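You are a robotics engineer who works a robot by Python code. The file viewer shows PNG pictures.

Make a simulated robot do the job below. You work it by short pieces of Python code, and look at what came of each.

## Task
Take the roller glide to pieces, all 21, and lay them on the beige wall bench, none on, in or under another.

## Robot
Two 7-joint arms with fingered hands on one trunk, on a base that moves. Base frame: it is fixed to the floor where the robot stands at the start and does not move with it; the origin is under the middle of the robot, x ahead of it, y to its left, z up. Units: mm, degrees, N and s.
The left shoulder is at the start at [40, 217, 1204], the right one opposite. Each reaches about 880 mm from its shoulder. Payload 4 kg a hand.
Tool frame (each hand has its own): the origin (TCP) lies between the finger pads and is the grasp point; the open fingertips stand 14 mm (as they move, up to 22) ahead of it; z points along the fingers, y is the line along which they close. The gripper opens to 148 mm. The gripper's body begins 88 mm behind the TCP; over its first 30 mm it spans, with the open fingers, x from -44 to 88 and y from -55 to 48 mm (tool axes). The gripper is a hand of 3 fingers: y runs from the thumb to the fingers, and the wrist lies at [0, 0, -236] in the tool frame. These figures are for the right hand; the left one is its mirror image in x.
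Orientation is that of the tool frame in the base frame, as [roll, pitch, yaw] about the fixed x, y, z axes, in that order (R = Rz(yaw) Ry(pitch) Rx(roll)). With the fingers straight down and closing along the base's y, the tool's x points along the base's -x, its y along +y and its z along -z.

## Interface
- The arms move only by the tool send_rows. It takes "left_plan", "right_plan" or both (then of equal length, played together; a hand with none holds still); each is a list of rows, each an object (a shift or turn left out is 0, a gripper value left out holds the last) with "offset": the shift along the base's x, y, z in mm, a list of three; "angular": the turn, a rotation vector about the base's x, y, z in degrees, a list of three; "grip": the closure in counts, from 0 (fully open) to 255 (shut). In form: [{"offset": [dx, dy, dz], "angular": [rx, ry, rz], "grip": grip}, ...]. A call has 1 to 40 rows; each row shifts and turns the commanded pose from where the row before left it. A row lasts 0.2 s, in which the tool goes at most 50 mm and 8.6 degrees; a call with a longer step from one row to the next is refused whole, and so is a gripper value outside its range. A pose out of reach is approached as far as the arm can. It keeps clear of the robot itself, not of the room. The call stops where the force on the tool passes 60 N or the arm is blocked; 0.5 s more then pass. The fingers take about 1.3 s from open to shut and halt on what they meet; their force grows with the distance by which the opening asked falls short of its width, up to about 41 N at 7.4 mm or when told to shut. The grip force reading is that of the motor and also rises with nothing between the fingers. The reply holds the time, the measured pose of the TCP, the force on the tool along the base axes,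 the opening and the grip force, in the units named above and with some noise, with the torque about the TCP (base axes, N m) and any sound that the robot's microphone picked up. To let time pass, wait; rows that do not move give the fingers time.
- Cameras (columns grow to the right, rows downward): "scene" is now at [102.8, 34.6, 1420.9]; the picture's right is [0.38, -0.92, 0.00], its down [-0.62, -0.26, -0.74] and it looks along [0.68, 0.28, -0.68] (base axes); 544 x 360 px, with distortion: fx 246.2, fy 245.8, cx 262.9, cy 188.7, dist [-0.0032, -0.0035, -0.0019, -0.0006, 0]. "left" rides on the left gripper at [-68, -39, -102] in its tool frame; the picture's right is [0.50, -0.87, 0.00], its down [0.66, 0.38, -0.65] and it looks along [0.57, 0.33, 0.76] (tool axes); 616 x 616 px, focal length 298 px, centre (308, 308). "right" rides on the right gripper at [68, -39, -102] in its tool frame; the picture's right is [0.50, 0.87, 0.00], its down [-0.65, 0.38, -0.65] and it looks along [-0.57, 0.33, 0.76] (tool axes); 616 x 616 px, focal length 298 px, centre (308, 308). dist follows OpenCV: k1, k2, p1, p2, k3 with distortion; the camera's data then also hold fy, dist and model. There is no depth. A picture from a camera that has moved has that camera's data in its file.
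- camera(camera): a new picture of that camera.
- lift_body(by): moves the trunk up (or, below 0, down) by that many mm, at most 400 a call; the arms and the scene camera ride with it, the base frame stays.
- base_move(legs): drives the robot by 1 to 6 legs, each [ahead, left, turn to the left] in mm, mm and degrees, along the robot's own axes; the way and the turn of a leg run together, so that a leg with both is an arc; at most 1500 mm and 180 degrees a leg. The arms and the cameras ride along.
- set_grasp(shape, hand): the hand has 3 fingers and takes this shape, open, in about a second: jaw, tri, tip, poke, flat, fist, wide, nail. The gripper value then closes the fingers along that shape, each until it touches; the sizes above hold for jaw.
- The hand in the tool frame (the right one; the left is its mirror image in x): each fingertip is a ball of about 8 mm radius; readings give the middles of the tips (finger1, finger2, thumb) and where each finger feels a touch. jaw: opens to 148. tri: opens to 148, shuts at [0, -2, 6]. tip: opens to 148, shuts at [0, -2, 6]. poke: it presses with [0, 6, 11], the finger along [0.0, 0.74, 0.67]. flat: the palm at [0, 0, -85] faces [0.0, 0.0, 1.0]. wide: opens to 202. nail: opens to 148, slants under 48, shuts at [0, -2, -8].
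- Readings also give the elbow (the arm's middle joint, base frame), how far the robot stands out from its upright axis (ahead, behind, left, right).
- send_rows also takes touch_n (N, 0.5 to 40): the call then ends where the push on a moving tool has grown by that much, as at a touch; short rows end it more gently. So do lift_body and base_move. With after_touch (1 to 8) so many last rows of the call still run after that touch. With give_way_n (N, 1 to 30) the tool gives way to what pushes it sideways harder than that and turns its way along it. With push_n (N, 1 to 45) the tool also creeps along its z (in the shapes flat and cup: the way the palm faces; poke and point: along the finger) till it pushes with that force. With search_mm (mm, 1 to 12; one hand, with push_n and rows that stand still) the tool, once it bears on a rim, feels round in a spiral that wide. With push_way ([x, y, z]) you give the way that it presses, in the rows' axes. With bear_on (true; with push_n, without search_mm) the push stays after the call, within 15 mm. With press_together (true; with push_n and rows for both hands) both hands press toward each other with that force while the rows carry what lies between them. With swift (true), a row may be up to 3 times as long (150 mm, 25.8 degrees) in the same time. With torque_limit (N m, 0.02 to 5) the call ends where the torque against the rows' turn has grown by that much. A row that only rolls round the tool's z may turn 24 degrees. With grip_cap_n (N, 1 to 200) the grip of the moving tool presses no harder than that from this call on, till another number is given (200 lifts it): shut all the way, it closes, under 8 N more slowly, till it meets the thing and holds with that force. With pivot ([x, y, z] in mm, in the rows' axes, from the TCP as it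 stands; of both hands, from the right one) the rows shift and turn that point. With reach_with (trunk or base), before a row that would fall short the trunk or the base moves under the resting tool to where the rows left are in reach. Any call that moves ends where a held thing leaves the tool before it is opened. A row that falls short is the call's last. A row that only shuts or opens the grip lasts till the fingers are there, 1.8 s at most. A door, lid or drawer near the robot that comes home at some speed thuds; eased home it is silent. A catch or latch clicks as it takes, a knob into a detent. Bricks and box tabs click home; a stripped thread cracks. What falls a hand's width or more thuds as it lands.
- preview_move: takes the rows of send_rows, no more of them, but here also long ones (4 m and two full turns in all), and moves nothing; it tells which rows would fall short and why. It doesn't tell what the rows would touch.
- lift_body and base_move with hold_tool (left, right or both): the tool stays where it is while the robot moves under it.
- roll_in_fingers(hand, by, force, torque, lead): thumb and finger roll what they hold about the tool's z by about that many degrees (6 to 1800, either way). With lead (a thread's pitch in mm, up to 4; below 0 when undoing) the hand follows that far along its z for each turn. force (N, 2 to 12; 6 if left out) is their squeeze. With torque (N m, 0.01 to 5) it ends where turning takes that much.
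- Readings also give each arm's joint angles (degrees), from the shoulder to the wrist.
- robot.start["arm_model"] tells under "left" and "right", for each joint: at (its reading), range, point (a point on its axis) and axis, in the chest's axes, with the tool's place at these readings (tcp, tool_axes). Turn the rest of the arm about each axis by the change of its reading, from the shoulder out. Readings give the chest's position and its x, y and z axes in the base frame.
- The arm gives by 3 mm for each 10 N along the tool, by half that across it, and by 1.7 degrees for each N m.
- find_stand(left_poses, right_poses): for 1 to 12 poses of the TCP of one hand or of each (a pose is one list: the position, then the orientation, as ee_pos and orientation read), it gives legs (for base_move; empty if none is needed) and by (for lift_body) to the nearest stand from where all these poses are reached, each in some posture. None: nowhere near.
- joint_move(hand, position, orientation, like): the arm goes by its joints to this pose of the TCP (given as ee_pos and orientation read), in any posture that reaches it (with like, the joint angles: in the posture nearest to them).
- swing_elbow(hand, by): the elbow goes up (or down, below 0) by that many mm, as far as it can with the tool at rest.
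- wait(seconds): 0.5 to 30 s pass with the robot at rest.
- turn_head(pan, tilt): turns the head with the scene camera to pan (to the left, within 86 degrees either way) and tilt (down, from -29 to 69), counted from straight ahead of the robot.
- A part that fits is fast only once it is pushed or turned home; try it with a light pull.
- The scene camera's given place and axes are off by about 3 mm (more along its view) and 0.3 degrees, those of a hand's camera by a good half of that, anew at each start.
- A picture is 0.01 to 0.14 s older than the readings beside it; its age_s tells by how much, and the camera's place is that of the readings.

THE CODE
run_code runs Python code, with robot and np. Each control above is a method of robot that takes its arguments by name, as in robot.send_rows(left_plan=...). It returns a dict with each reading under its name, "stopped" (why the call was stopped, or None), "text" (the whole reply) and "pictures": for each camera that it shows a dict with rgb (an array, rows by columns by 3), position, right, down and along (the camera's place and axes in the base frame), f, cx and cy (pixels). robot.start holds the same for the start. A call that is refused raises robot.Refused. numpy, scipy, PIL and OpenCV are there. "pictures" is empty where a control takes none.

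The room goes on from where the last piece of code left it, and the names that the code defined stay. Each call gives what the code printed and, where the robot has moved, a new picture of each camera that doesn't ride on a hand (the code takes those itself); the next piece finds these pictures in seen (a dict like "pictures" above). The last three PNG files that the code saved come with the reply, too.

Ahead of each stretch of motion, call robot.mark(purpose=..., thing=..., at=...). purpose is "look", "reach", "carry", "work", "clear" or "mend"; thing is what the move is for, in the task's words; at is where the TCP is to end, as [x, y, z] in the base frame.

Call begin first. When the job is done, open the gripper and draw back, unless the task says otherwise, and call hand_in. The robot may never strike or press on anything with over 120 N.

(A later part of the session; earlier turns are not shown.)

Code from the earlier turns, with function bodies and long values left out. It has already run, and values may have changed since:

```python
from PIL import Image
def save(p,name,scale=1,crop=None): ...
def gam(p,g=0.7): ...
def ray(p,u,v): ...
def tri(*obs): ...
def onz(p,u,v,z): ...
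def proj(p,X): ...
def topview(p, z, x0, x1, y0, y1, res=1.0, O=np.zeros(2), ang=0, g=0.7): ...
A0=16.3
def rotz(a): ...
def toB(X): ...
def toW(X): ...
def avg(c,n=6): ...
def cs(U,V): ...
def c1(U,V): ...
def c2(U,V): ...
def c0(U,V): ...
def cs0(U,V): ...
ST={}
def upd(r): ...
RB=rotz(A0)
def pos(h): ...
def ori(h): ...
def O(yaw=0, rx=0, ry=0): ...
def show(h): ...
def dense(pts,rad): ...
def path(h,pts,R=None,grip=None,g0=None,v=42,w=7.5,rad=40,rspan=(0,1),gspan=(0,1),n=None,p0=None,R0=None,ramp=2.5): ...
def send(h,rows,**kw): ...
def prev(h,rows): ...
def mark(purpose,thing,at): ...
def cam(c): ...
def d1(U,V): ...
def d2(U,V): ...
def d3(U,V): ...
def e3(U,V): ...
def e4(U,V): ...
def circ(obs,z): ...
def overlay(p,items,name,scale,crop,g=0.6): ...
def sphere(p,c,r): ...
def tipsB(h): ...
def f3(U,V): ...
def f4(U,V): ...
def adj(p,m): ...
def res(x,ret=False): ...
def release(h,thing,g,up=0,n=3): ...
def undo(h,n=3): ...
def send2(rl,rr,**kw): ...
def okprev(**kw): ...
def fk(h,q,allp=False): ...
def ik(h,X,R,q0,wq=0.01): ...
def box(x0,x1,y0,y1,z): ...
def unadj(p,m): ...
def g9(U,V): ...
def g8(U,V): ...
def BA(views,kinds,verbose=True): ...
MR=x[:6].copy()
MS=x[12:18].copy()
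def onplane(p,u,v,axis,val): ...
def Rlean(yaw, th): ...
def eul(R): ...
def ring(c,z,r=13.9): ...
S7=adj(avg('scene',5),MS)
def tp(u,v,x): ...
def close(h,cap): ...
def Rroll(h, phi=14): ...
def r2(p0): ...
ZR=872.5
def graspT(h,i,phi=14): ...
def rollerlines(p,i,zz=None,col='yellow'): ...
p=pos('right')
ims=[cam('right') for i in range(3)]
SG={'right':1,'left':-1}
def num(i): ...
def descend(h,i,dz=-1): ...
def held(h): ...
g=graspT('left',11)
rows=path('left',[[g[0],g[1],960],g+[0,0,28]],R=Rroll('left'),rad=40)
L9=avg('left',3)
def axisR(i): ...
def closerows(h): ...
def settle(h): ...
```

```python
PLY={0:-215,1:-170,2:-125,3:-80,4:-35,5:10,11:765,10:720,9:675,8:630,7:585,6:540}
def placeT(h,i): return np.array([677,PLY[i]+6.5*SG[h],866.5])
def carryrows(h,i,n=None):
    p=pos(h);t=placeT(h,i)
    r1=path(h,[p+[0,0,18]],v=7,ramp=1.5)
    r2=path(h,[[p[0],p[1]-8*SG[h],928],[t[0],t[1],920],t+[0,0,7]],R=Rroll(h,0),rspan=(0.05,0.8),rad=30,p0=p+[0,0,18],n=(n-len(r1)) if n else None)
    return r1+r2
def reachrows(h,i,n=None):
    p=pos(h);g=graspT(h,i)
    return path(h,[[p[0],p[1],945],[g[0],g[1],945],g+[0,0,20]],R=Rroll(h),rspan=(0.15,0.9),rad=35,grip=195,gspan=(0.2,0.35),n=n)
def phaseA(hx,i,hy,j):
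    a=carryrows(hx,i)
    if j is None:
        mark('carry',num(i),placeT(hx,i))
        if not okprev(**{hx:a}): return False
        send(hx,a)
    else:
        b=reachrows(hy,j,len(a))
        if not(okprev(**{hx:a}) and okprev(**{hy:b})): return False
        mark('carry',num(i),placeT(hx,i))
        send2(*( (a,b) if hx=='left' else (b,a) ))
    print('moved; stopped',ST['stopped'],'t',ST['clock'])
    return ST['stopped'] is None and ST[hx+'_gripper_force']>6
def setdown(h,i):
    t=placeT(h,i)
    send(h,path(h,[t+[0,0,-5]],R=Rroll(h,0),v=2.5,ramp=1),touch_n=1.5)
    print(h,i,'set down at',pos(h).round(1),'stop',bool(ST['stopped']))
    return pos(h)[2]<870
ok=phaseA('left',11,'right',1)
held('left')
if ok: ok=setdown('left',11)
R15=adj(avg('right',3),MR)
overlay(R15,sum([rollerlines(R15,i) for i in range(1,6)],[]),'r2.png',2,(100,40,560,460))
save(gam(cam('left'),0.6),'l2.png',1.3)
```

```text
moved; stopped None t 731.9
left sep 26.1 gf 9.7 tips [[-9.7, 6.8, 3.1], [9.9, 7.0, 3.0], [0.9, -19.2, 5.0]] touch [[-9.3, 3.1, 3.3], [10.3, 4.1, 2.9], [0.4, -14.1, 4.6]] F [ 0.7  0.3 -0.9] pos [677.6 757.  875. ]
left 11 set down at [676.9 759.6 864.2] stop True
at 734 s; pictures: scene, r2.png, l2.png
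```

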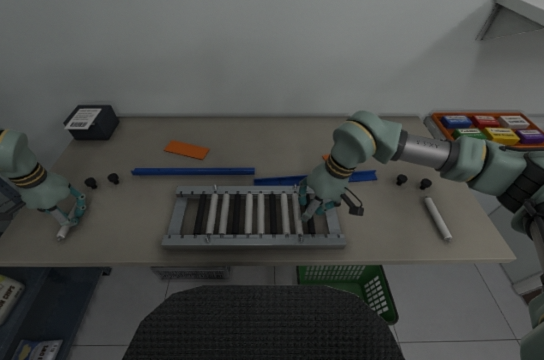

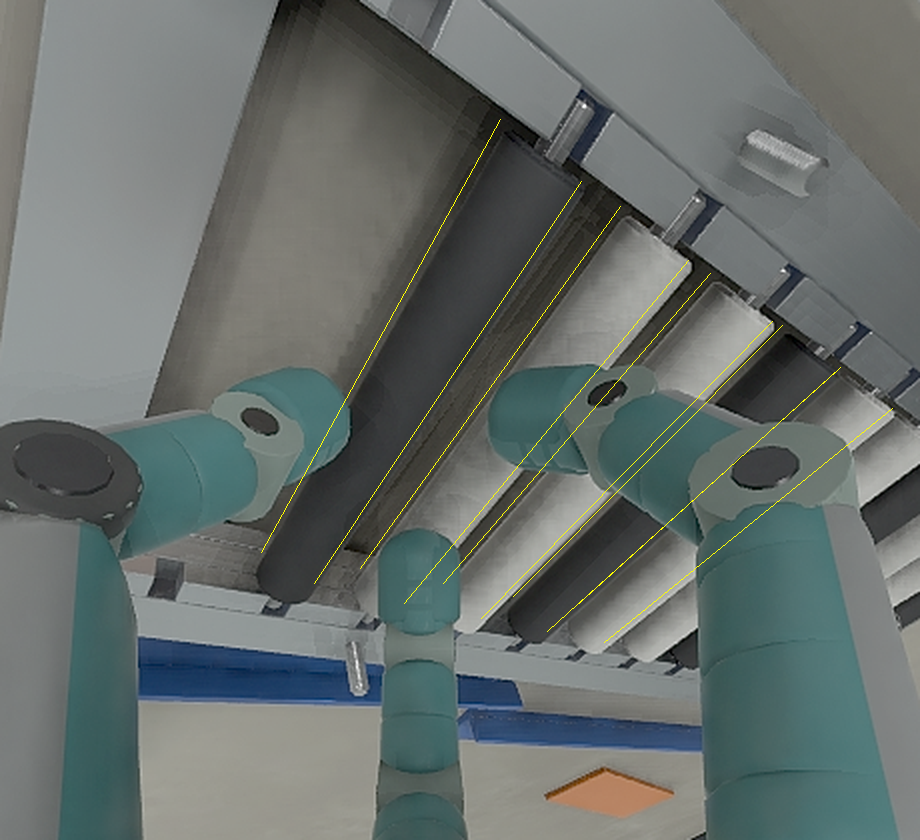

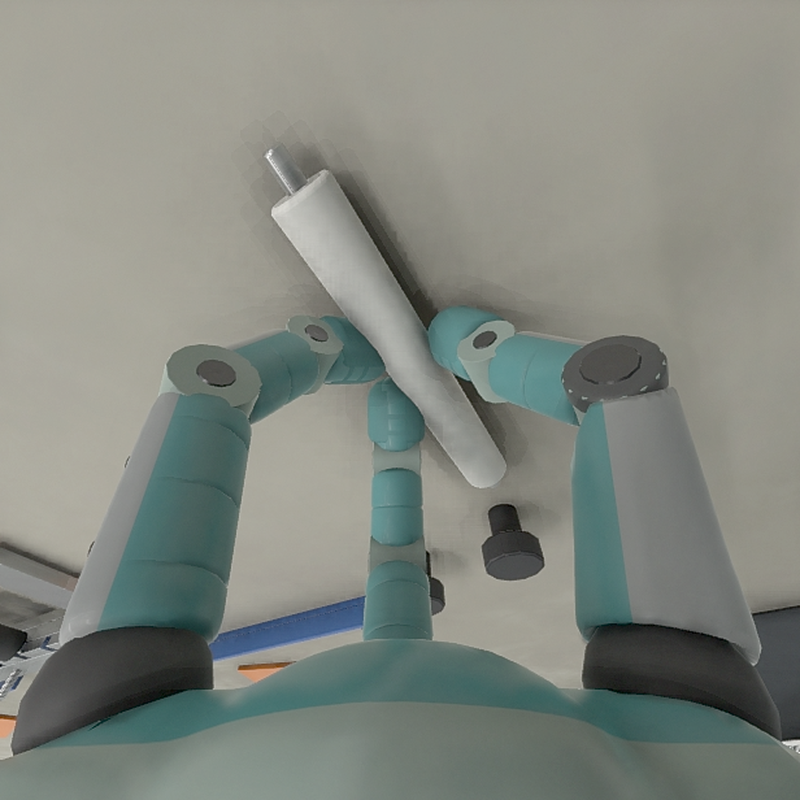

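```python
def axisR(i): return np.array([680.5-0.2*i,(100.6 if i<6 else 99.9)+32.0*i,ZR])
def openrows(h):
    dz=float(np.clip(867.3-pos(h)[2],0,3.5))
    return [{'offset':[0,0,dz*f],'grip':gv} for f,gv in zip([0.1,0.3,0.3,0.3,0,0],[215,200,183,183,183,183])]
def phaseBC(hx,i,hy,j):
    # hx has set roller i down; hy takes roller j
    mark('reach',num(j),graspT(hy,j))
    if not descend(hy,j): return False
    a,b=openrows(hx),closerows(hy)
    send2(*((a,b) if hx=='left' else (b,a)),grip_cap_n=10); settle(hy)
    print(hx,'gap',ST[hx+'_finger_gap'],'F',ST[hx+'_contact_force'],'touch',hx+'_touch' in ST['text'])
    return held(hy)
def held(h):
    t=np.array(ST[h+'_fingertips']);sep=t[:2,1].mean()-t[2,1]
    tc=ST.get(h+'_touch') if h+'_touch' in ST['text'] else None
    print(h,'sep',round(sep,1),'gf',ST[h+'_gripper_force'],'tips',t.tolist(),'touch',tc,'F',(RB.T@np.array(ST[h+'_contact_force'])).round(1),'pos',pos(h).round(1))
    return bool(25<sep<32 and ST[h+'_gripper_force']>6)
ok=phaseBC('left',11,'right',1);print(ok)
def two(name='two.png'):
    a=gam(cam('left'),0.6)['rgb'][60:440,140:476];b=gam(cam('right'),0.6)['rgb'][60:440,140:476]
    Image.fromarray(np.hstack([a,b])).resize((1344,760),Image.LANCZOS).save(name)
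two()
```

```text
right 1 down, off by [-1.3 -1.2 -0.8] touch [[24.2, 18.0, 10.2], [-24.5, 16.9, 9.6], None] stop False
left gap 41.0 F [-1.1, 0.3, -1.1] touch False
right sep 27.6 gf 9.9 tips [[10.8, 7.3, 2.8], [-10.0, 7.8, 2.8], [0.1, -20.1, 6.4]] touch [[10.3, 2.9, 2.7], [-9.6, 3.0, 2.8], [-0.3, -14.8, 4.3]] F [ 0.   0.1 -0.2] pos [679.4 138.  878.7]
True
at 738 s; pictures: scene, two.png
```

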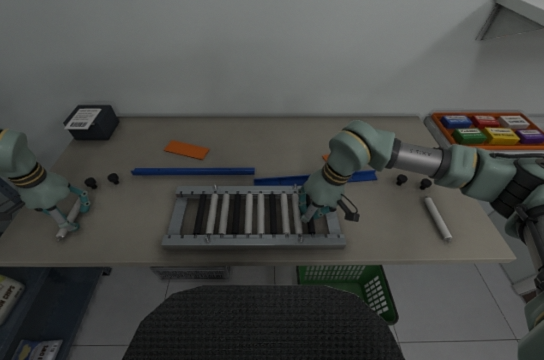

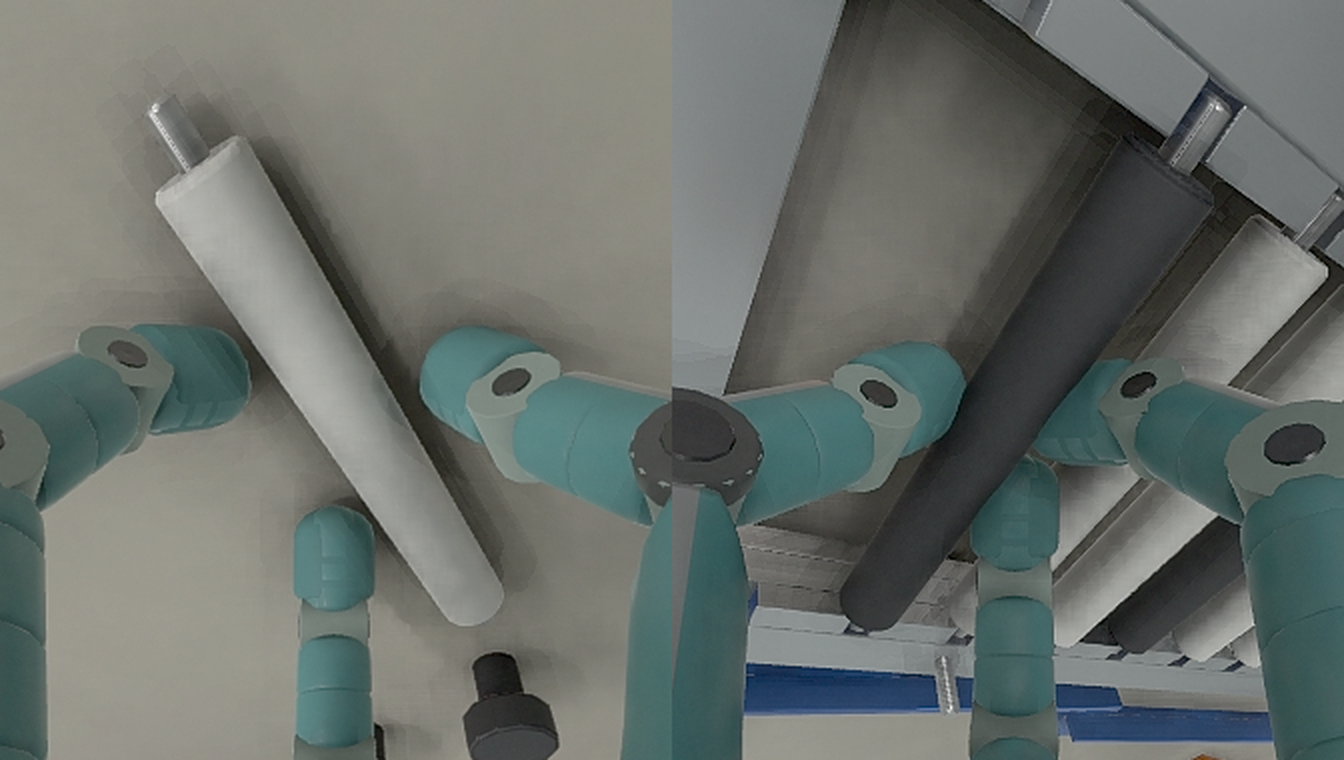

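```python
SEQ=[('right',1),('left',10),('right',2),('left',9),('right',3),('left',8),('right',4),('left',7),('right',5),('left',6)]
K=0
def cycle():
    global K
    (hx,i),(hy,j)=SEQ[K],SEQ[K+1]
    if not phaseA(hx,i,hy,j): print('A failed');return False
    if not setdown(hx,i): print('set failed');return False
    if not phaseBC(hx,i,hy,j): print('BC failed');return False
    K+=1;return True
for n in range(2):
    if not cycle(): break
two();print(K)
```

```text
moved; stopped None t 742.1
right 1 set down at [ 676.2 -161.8  865.4] stop True
left 10 down, off by [-1.4  0.8 -0.9] touch [[-22.4, 5.2, 4.3], None, None] stop False
right gap 40.1 F [-0.5, 0.2, 0.7] touch False
left sep 25.5 gf 9.9 tips [[-8.8, 8.6, 2.2], [8.5, 7.4, 2.5], [0.8, -17.5, 4.7]] touch [[-8.2, 5.4, 2.2], [7.1, 5.3, 2.5], [-0.2, -12.9, 5.3]] F [-2.   0.2 -0.1] pos [677.4 416.9 880.2]
moved; stopped None t 752.2
left 10 set down at [678.8 712.5 864.8] stop True
right 2 down, off by [ 1.1  0.  -0.3] touch [[25.2, 17.3, 10.8], [-23.4, 14.4, 8.8], None] stop False
left gap 41.9 F [0.0, -0.4, -0.7] touch False
right sep 27.4 gf 10.5 tips [[8.9, 8.0, 3.4], [-9.9, 7.1, 1.6], [0.3, -19.9, 4.9]] touch [[8.9, 3.0, 2.9], [-10.3, 2.3, 2.0], [-0.9, -13.4, 5.6]] F [-0.2 -0.3 -0.6] pos [681.7 169.2 880.6]
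2
at 758 s; pictures: scene, two.png
```

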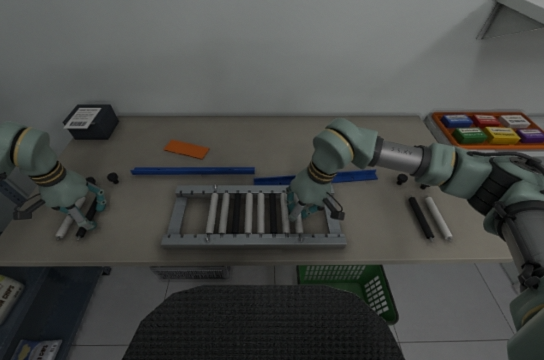

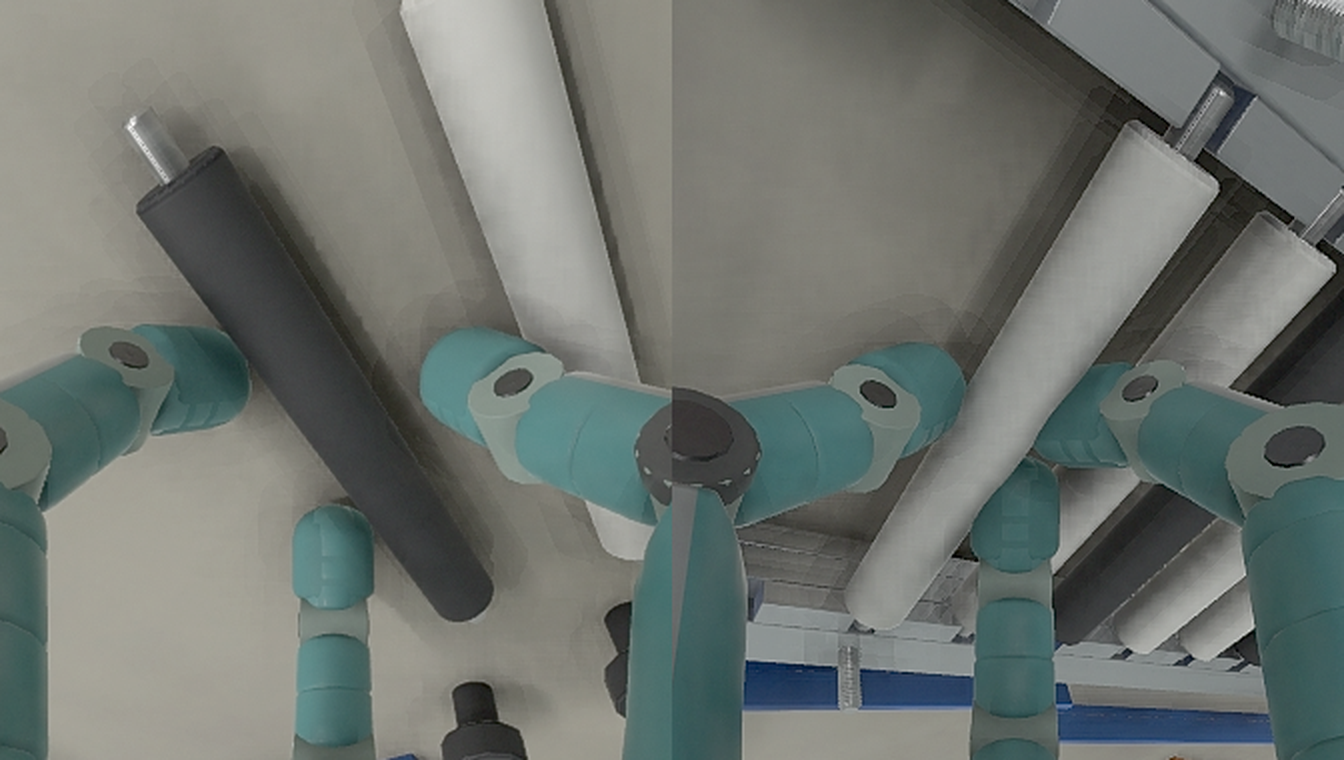

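```python
for n in range(3):
    if not cycle(): break
two();print(K)
```

```text
moved; stopped None t 762.4
right 2 set down at [ 678.7 -117.8  864.4] stop False
left 9 down, off by [ 0.5 -0.3 -0.6] touch [[-24.7, 18.9, 9.9], [24.4, 18.6, 9.8], None] stop True
right gap 42.2 F [0.0, 0.2, -0.3] touch False
left sep 27.6 gf 10.0 tips [[-9.6, 8.8, 1.8], [8.8, 8.8, 2.6], [0.2, -18.8, 4.9]] touch [[-10.0, 6.5, 2.8], [8.6, 3.7, 2.7], [0.0, -13.4, 2.9]] F [0.4 1.5 1.1] pos [678.2 380.7 881.2]
moved; stopped None t 773.2
left 9 set down at [677.7 669.6 864. ] stop False
right 3 down, off by [-1.7 -0.6 -0.7] touch [[23.8, 17.9, 10.2], [-25.2, 17.3, 11.4], None] stop False
left gap 43.1 F [0.7, -0.2, 0.0] touch False
right sep 26.4 gf 9.7 tips [[7.9, 7.6, 2.3], [-8.3, 8.2, 1.3], [-1.3, -18.5, 5.8]] touch [[8.0, 4.0, 2.6], [-8.3, 3.8, 3.1], [-0.5, -13.1, 5.3]] F [ 0.1 -1.7 -0.3] pos [676.9 201.4 877.5]
moved; stopped None t 782.0
right 3 set down at [678.5 -73.4 863. ] stop True
left 8 down, off by [ 1.2  0.6 -2.2] touch [[-24.3, 16.4, 8.5], [25.0, 17.0, 9.1], None] stop False
right gap 43.4 F [-0.6, 0.0, 0.0] touch False
left sep 25.9 gf 10.1 tips [[-9.0, 6.7, 2.9], [9.1, 6.7, 3.6], [0.4, -19.2, 6.6]] touch [[-9.3, 3.9, 4.7], [8.6, 4.6, 3.9], [-0.4, -14.2, 4.5]] F [-0.5 -0.7  0.7] pos [679.4 351.7 879.8]
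5
at 788 s; pictures: scene, two.png
```

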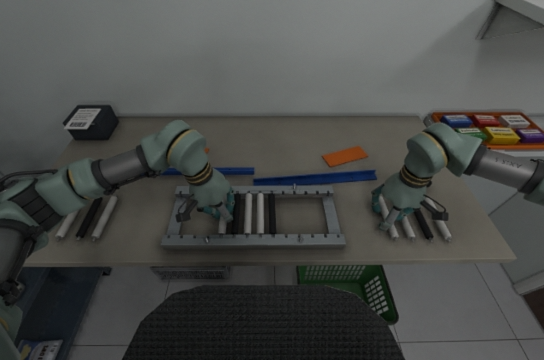

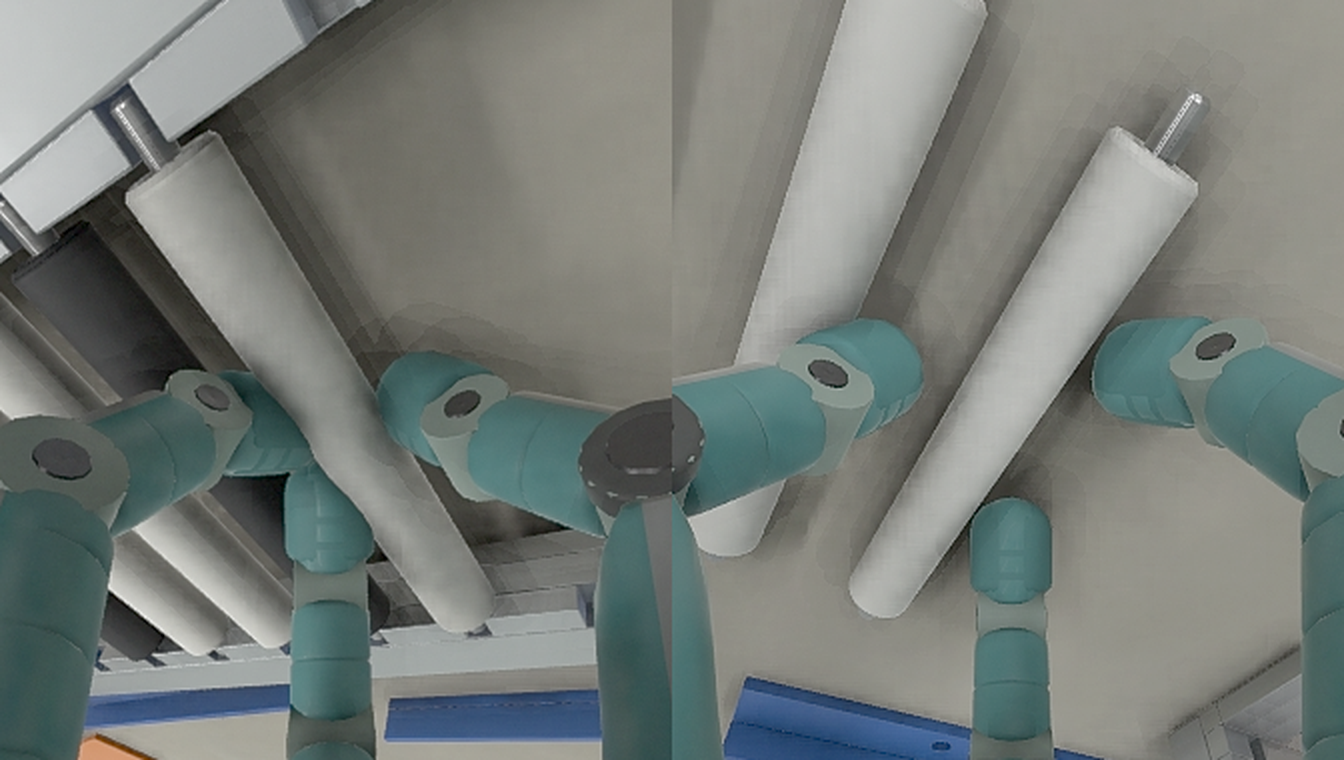

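```python
for n in range(2):
    if not cycle(): break
two();print(K)
```

```text
moved; stopped None t 791.9
left 8 set down at [676.8 623.4 864.6] stop True
right 4 down, off by [ 0.  -1.7 -1.3] touch [[23.1, 11.3, 5.3], [-22.9, 12.4, 6.0], None] stop False
left gap 42.7 F [-0.6, 0.3, -0.1] touch False
right sep 24.0 gf 10.7 tips [[7.0, 8.1, 2.1], [-7.3, 7.8, 2.2], [-0.3, -16.0, 5.4]] touch [[6.9, 5.8, 2.4], [-6.4, 6.0, 2.6], [0.8, -10.5, 2.3]] F [-0.3  0.4  0.4] pos [679.  232.1 876.8]
BC failed
5
at 798 s; pictures: scene, two.png
```

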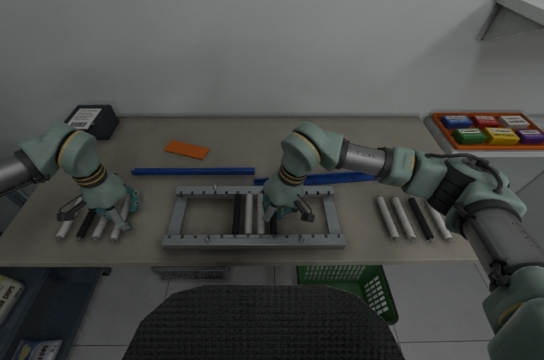

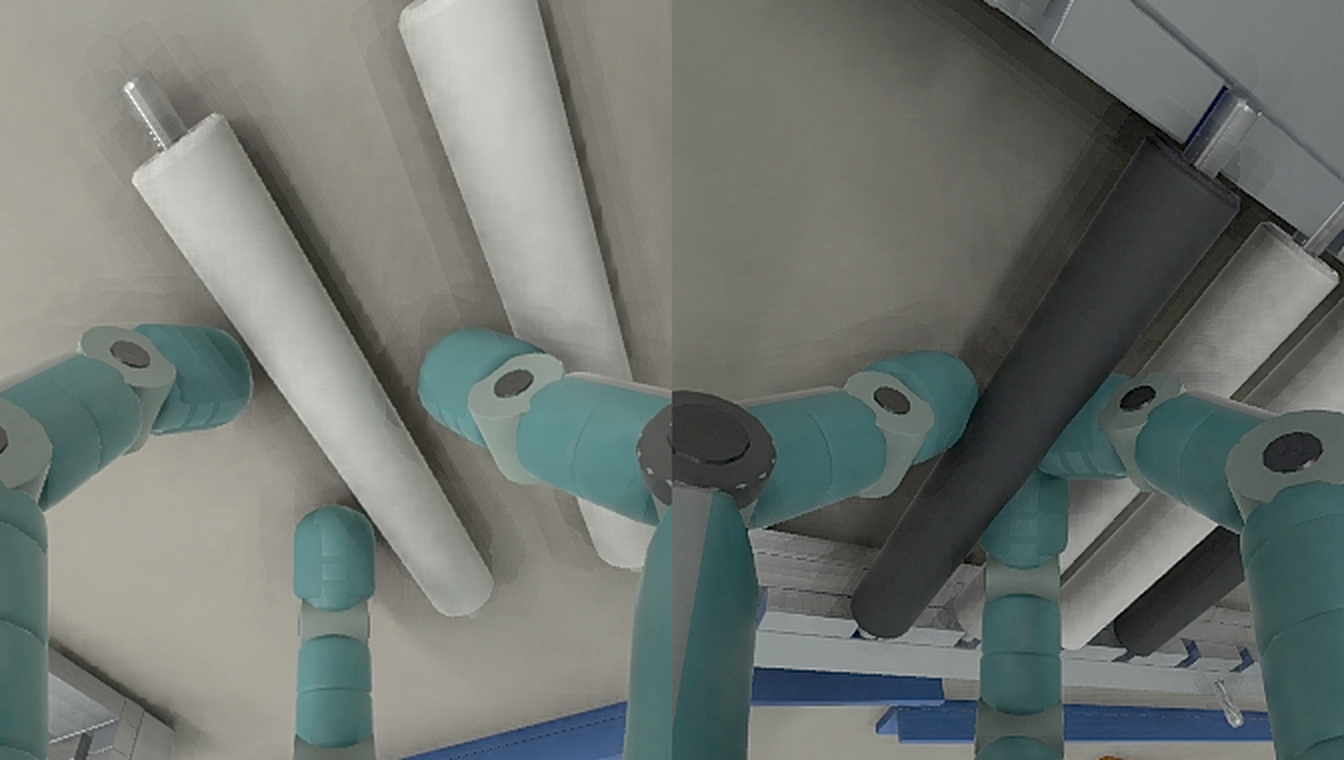

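```python
K+=1
def held(h):
    t=np.array(ST[h+'_fingertips']);sep=t[:2,1].mean()-t[2,1]
    tc=ST.get(h+'_touch') if h+'_touch' in ST['text'] else None
    print(h,'sep',round(sep,1),'gf',ST[h+'_gripper_force'],'tips',t.tolist(),'touch',tc,'F',(RB.T@np.array(ST[h+'_contact_force'])).round(1),'pos',pos(h).round(1))
    return bool(23<sep<32 and ST[h+'_gripper_force']>6)
for n in range(2):
    if not cycle(): break
two();print(K)
```

```text
moved; stopped None t 801.7
right 4 set down at [678.2 -29.1 863.6] stop True
left 7 down, off by [ 1.5 -0.3 -2.1] touch [[-24.2, 13.2, 8.5], [23.3, 15.7, 8.6], None] stop False
right gap 41.4 F [-0.3, -0.4, 1.1] touch False
left sep 26.1 gf 10.1 tips [[-7.4, 7.8, 1.3], [7.5, 8.4, 2.1], [-0.3, -18.0, 5.6]] touch [[-7.7, 4.9, 2.7], [6.9, 4.6, 2.3], [0.4, -12.8, 2.6]] F [ 0.2  1.3 -0.4] pos [679.  319.2 879. ]
moved; stopped None t 811.3
left 7 set down at [677.7 577.8 865.5] stop True
right 5 down, off by [ 0.9 -0.7  4.6] touch [[23.2, 19.0, 12.5], [-23.5, 18.7, 12.0], None] stop True
BC failed
7
at 815 s; pictures: scene, two.png
```

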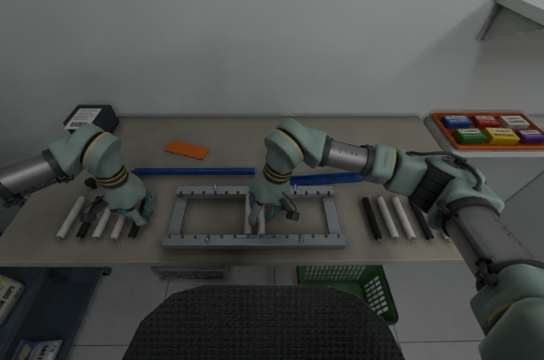

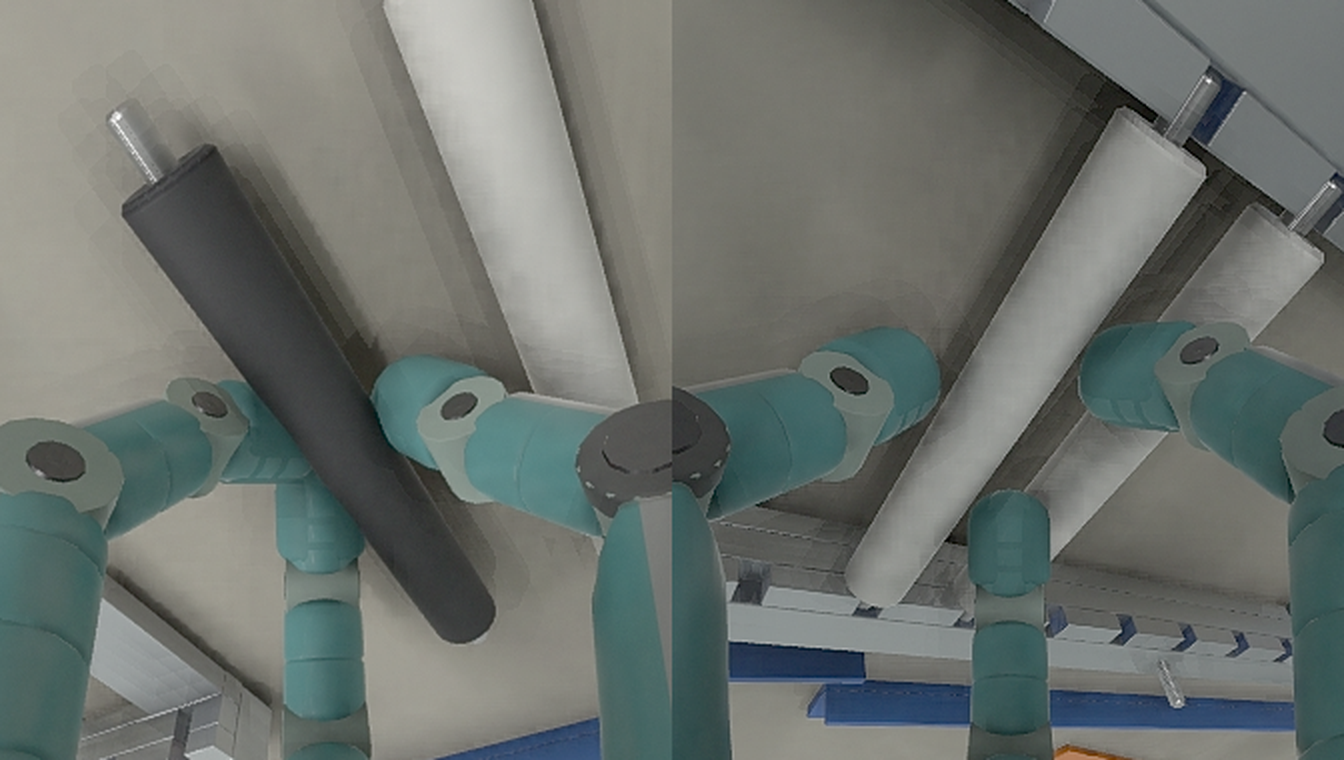

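```python
g=graspT('right',5);p=pos('right')
mark('reach',num(5),g)
send('right',path('right',[[g[0],p[1]-1.6,p[2]-1],[g[0],p[1]-1.6,g[2]]],R=Rroll('right'),v=2.5,ramp=1,rad=1),touch_n=3)
d=pos('right')-g;print(d.round(1),ST['stopped'],ST.get('right_touch'))
if d[2]<3:
    send2(openrows('left'),closerows('right'),grip_cap_n=10); settle('right')
    ok=held('right');print(ok,ST['left_finger_gap'])
    if ok: K+=1
two();print(K)
```

```text
[ 0.7 -1.9  0.8] None [[23.2, 19.0, 12.5], [-23.5, 18.7, 12.0], None]
right sep 27.5 gf 9.6 tips [[11.4, 8.6, 4.3], [-11.7, 9.2, 4.1], [-0.1, -18.6, 6.5]] touch [[11.9, 4.3, 3.8], [-12.4, 3.4, 4.1], [1.0, -13.8, 5.2]] F [-0.8  0.9  2.4] pos [678.4 263.  881. ]
True 42.4
8
at 818 s; pictures: scene, two.png
```

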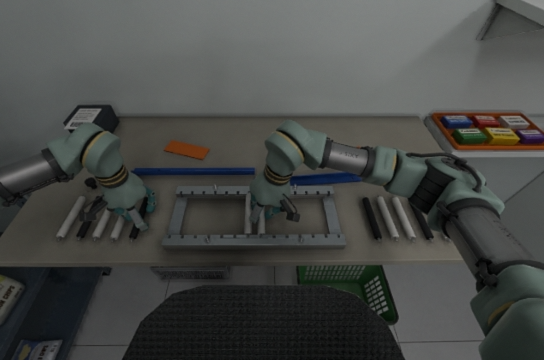

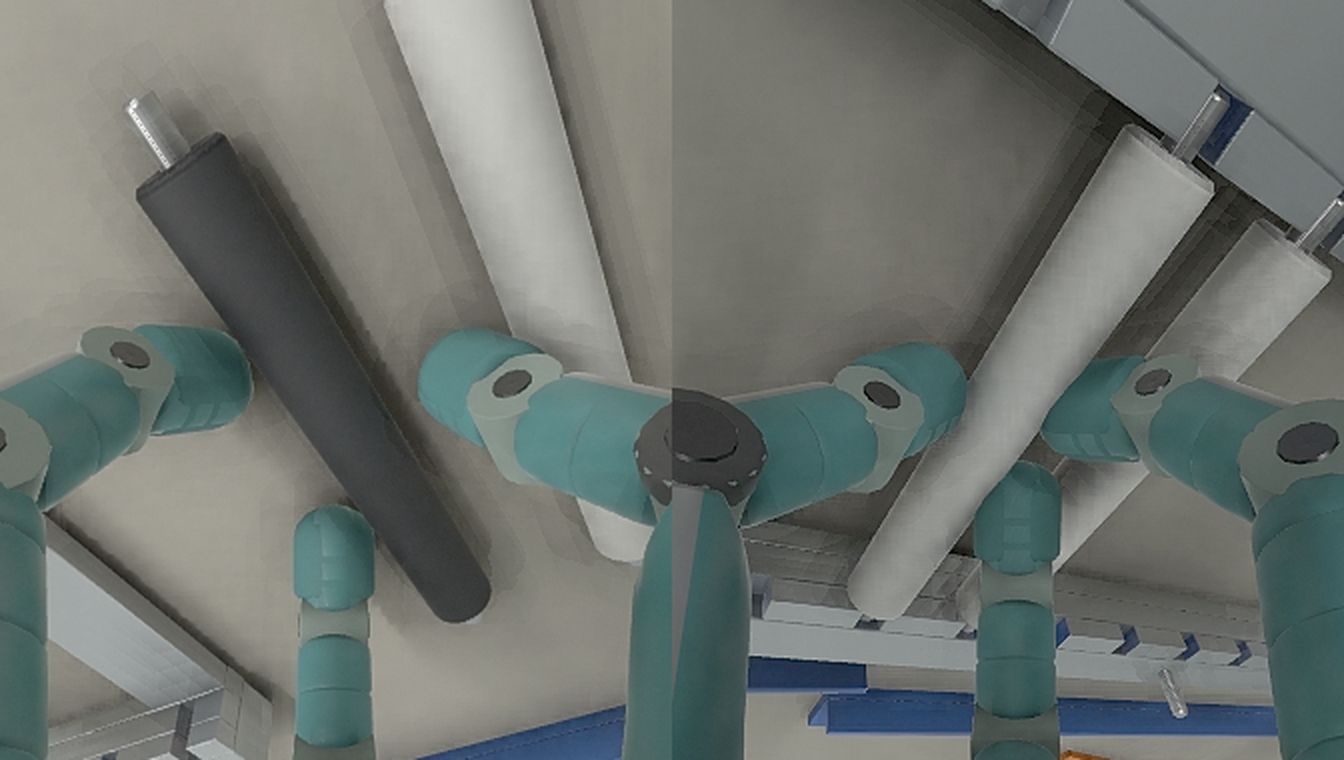

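```python
ok=cycle()
two();print(K,ok)
```

```text
moved; stopped None t 822.4
right 5 set down at [675.9  19.5 864.2] stop True
left 6 down, off by [0.8 0.7 0.4] touch None stop False
right gap 41.8 F [-0.3, -0.9, -0.2] touch False
left sep 26.1 gf 10.0 tips [[-6.6, 7.5, 1.9], [6.0, 6.9, 1.6], [0.4, -18.9, 5.1]] touch [[-5.5, 5.0, 1.9], [5.6, 5.4, 1.5], [0.3, -13.4, 3.9]] F [ 1.4  1.2 -0.5] pos [679.3 287.3 879.3]
9 True
at 828 s; pictures: scene, two.png
```

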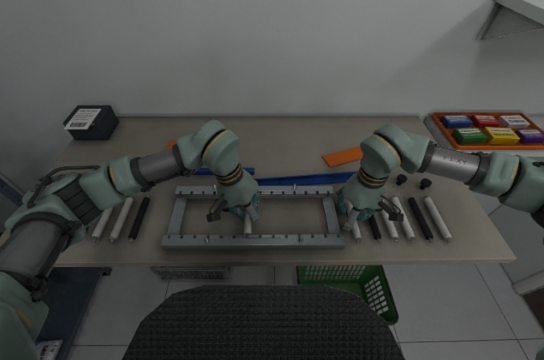

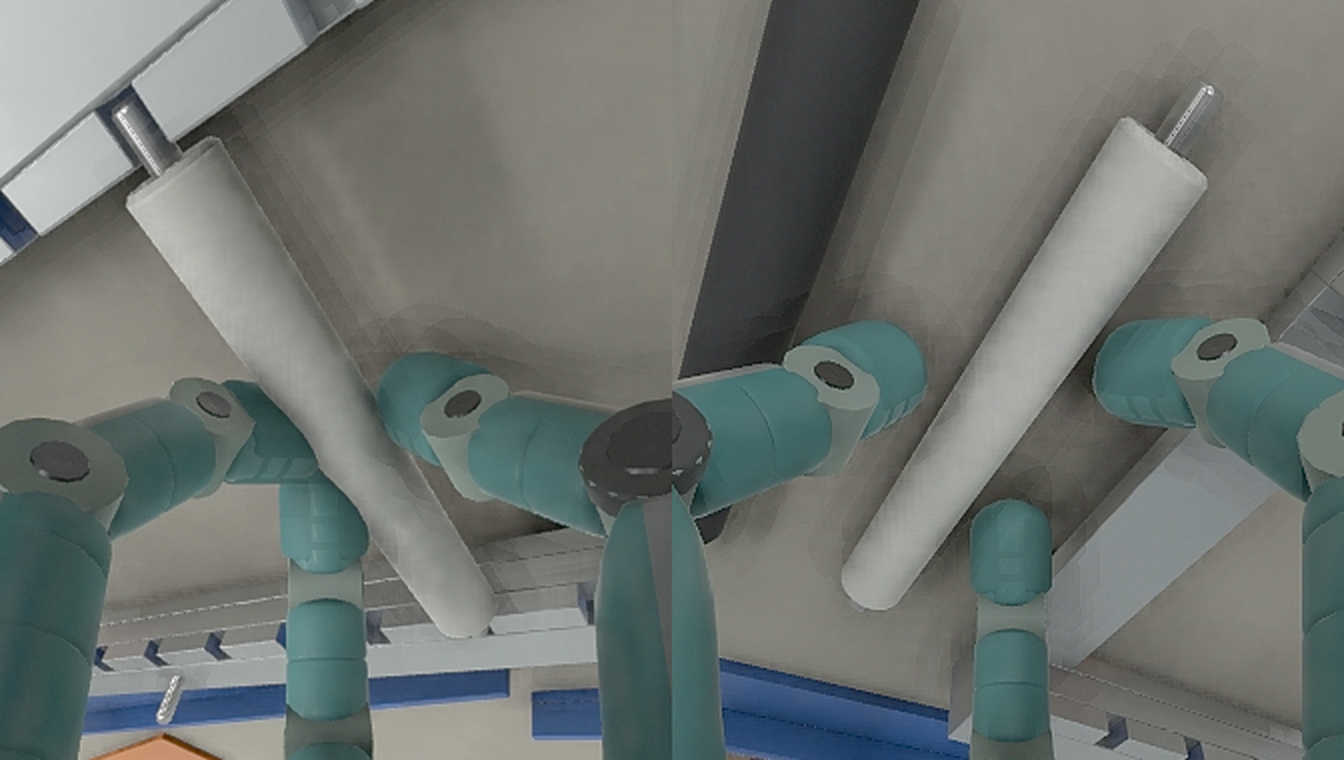

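```python
S9=adj(avg('scene',6),MS);R16=adj(avg('right',3),MR);L10=avg('left',3)
a=topview(S7,880,560,900,-140,540,0.55,ang=A0);b=topview(S9,880,560,900,-140,540,0.55,ang=A0)
Image.fromarray(np.vstack([a,b])).save('t.png')
def farx(y): return 771-(y-58)*0.0085
overlay(R16,[([[farx(y),y,879.5] for y in (57,495)],'yellow'),([[778.9,284.5,853],[822,-97.7,853]],'red'),([[590.8,56,879.5],[771,57.8,879.5]],'yellow')],'r2.png',5,(300,260,560,420))
```

```text
at 828 s; pictures: t.png, r2.png
```

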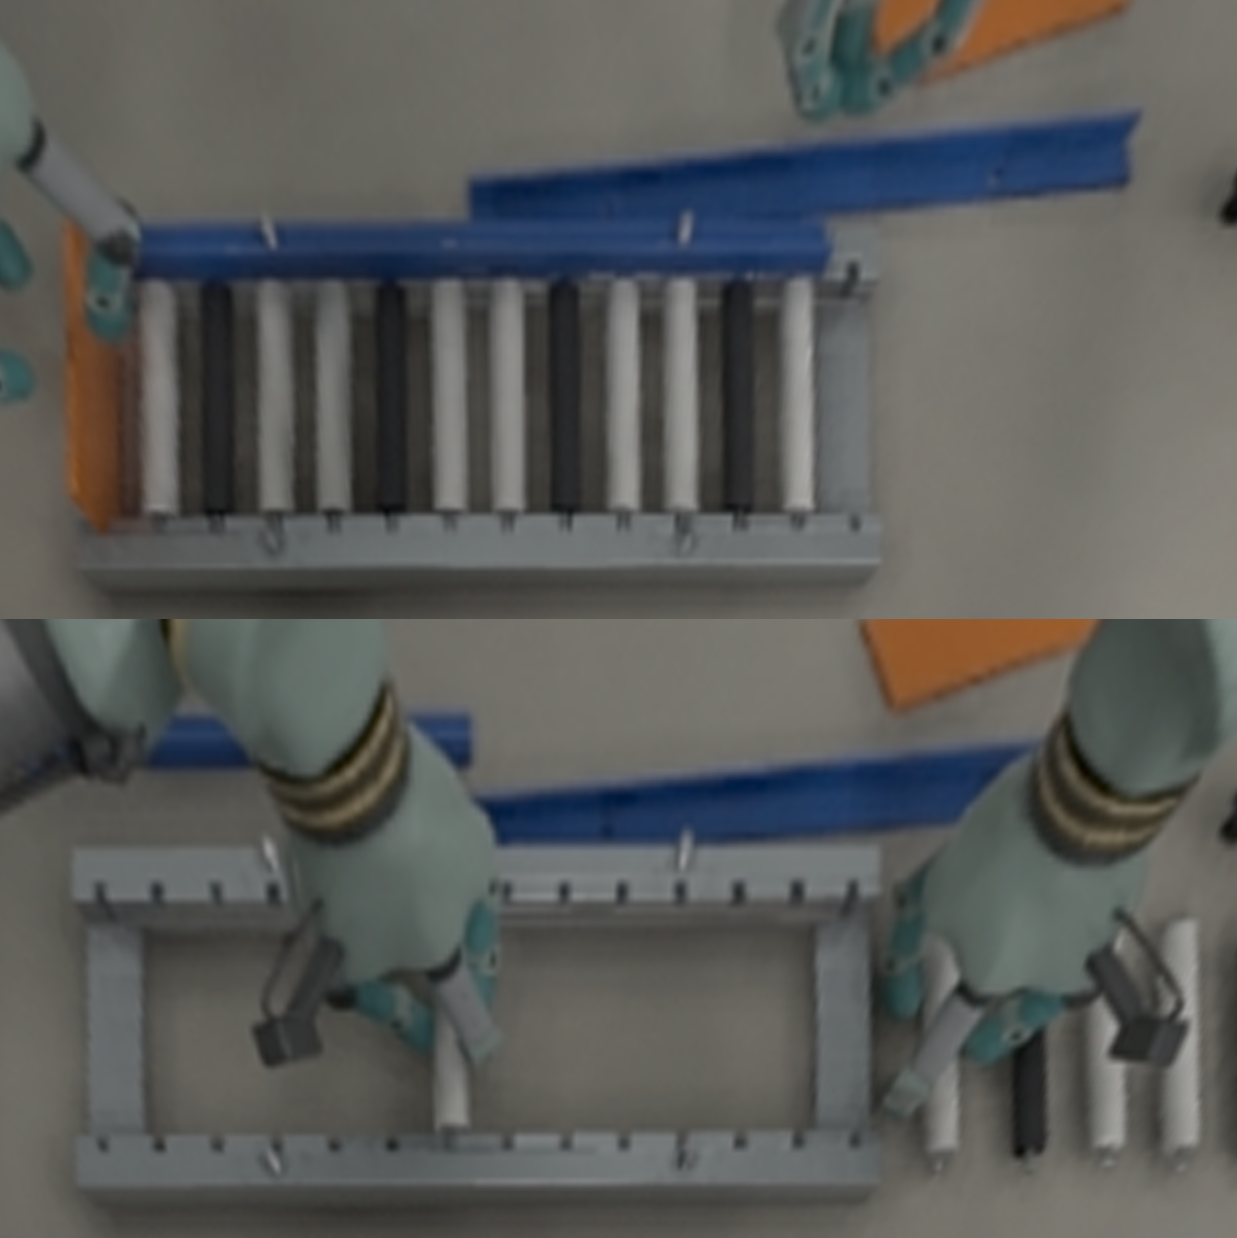

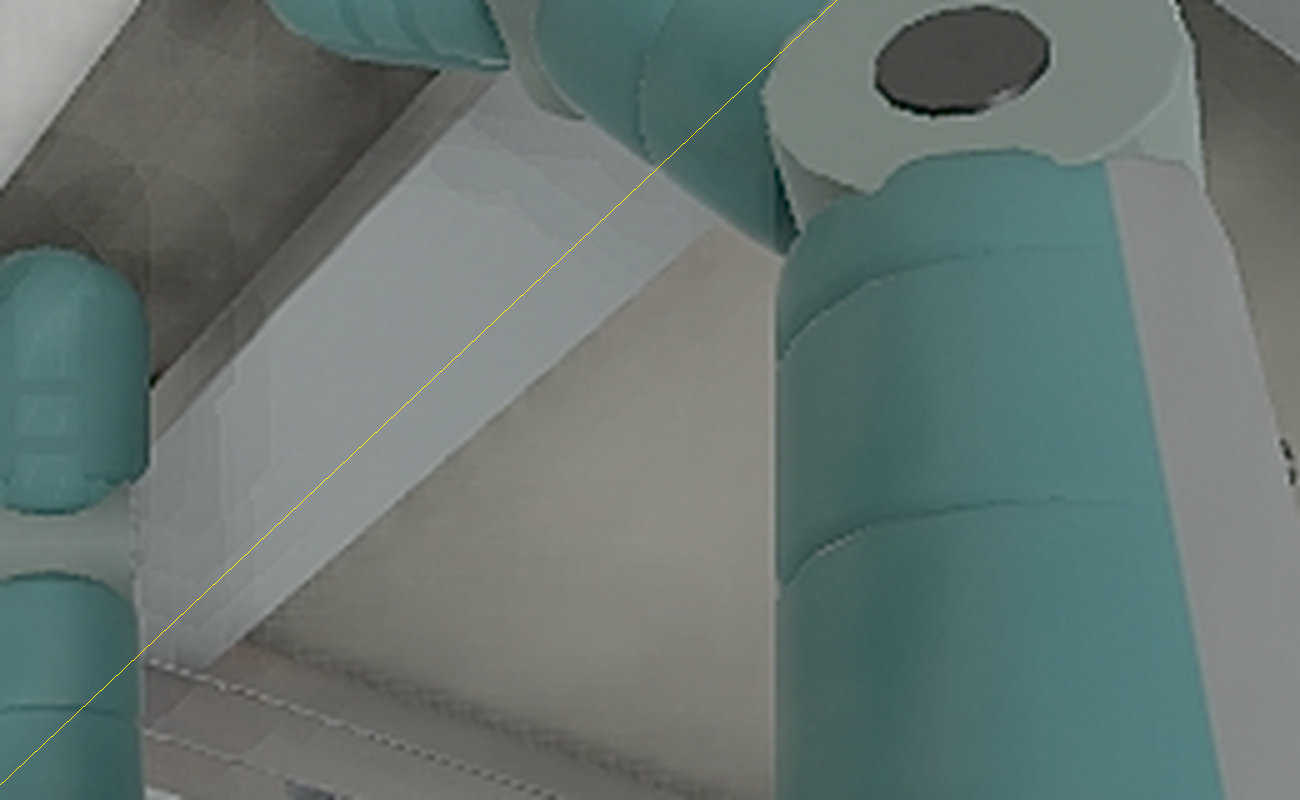

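```python
a=carryrows('left',6)
p=pos('right')
b=path('right',[[p[0],p[1],990],[620,-40,1060]],R=Rroll('right',0),grip=0,gspan=(0.3,1),rad=50,n=len(a))
mark('carry',num(6),placeT('left',6))
if okprev(left=a) and okprev(right=b):
    send2(a,b);print(ST['stopped'],ST['left_gripper_force'])
    if ST['stopped'] is None and setdown('left',6):
        p=pos('left')
        mark('clear',num(6),[620,560,1060])
        send('left',openrows('left'))
        print(ST['left_finger_gap'],'left_touch' in ST['text'])
        p=pos('left')
        rows=path('left',[[p[0],p[1],990],[620,560,1060]],R=Rroll('left',0),grip=0,gspan=(0.3,1),rad=50)
        if okprev(left=rows): send('left',rows)
show('left');show('right')
S10=adj(avg('scene',6),MS)
Image.fromarray(topview(S10,858,520,1160,-380,930,0.95,ang=A0)).save('t.png')
save(gam(cam('left'),0.6),'l1.png',2);save(gam(cam('right'),0.6),'r1.png',2)
```

```text
None 9.8
left 6 set down at [677.  532.9 864.6] stop True
40.9 False
left pos [ 620.5  559.7 1062.2] yaw,rx,ry [-179.6   -0.1    0.3] F [-0.3  0.8  0.1] M [ 0.   -0.03 -0.03] gap 136.0 gf 0.1 stopped None t 838.3
   tips [[-70.1, 40.4, 7.1], [69.3, 40.7, 5.9], [0.8, -79.8, 6.5]] q [92.3, 61.7, -74.4, 120.1, -128.2, 132.0, 102.2] elbow [ 456.2  776.2 1226.8]
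right pos [ 620.4  -39.5 1060.7] yaw,rx,ry [ 0.5 -0.1 -0. ] F [-0.   0.2  0.4] M [-0.01 -0.01  0.  ] gap 147.5 gf 0.1 stopped None t 838.3
   tips [[71.3, 41.5, 5.2], [-70.5, 40.7, 5.4], [-0.3, -82.0, 5.9]] q [97.9, 60.3, -82.1, 120.9, -123.3, 125.4, 107.2] elbow [ 461.2 -268.1 1238.8]
at 838 s; pictures: scene, t.png, l1.png, r1.png
```

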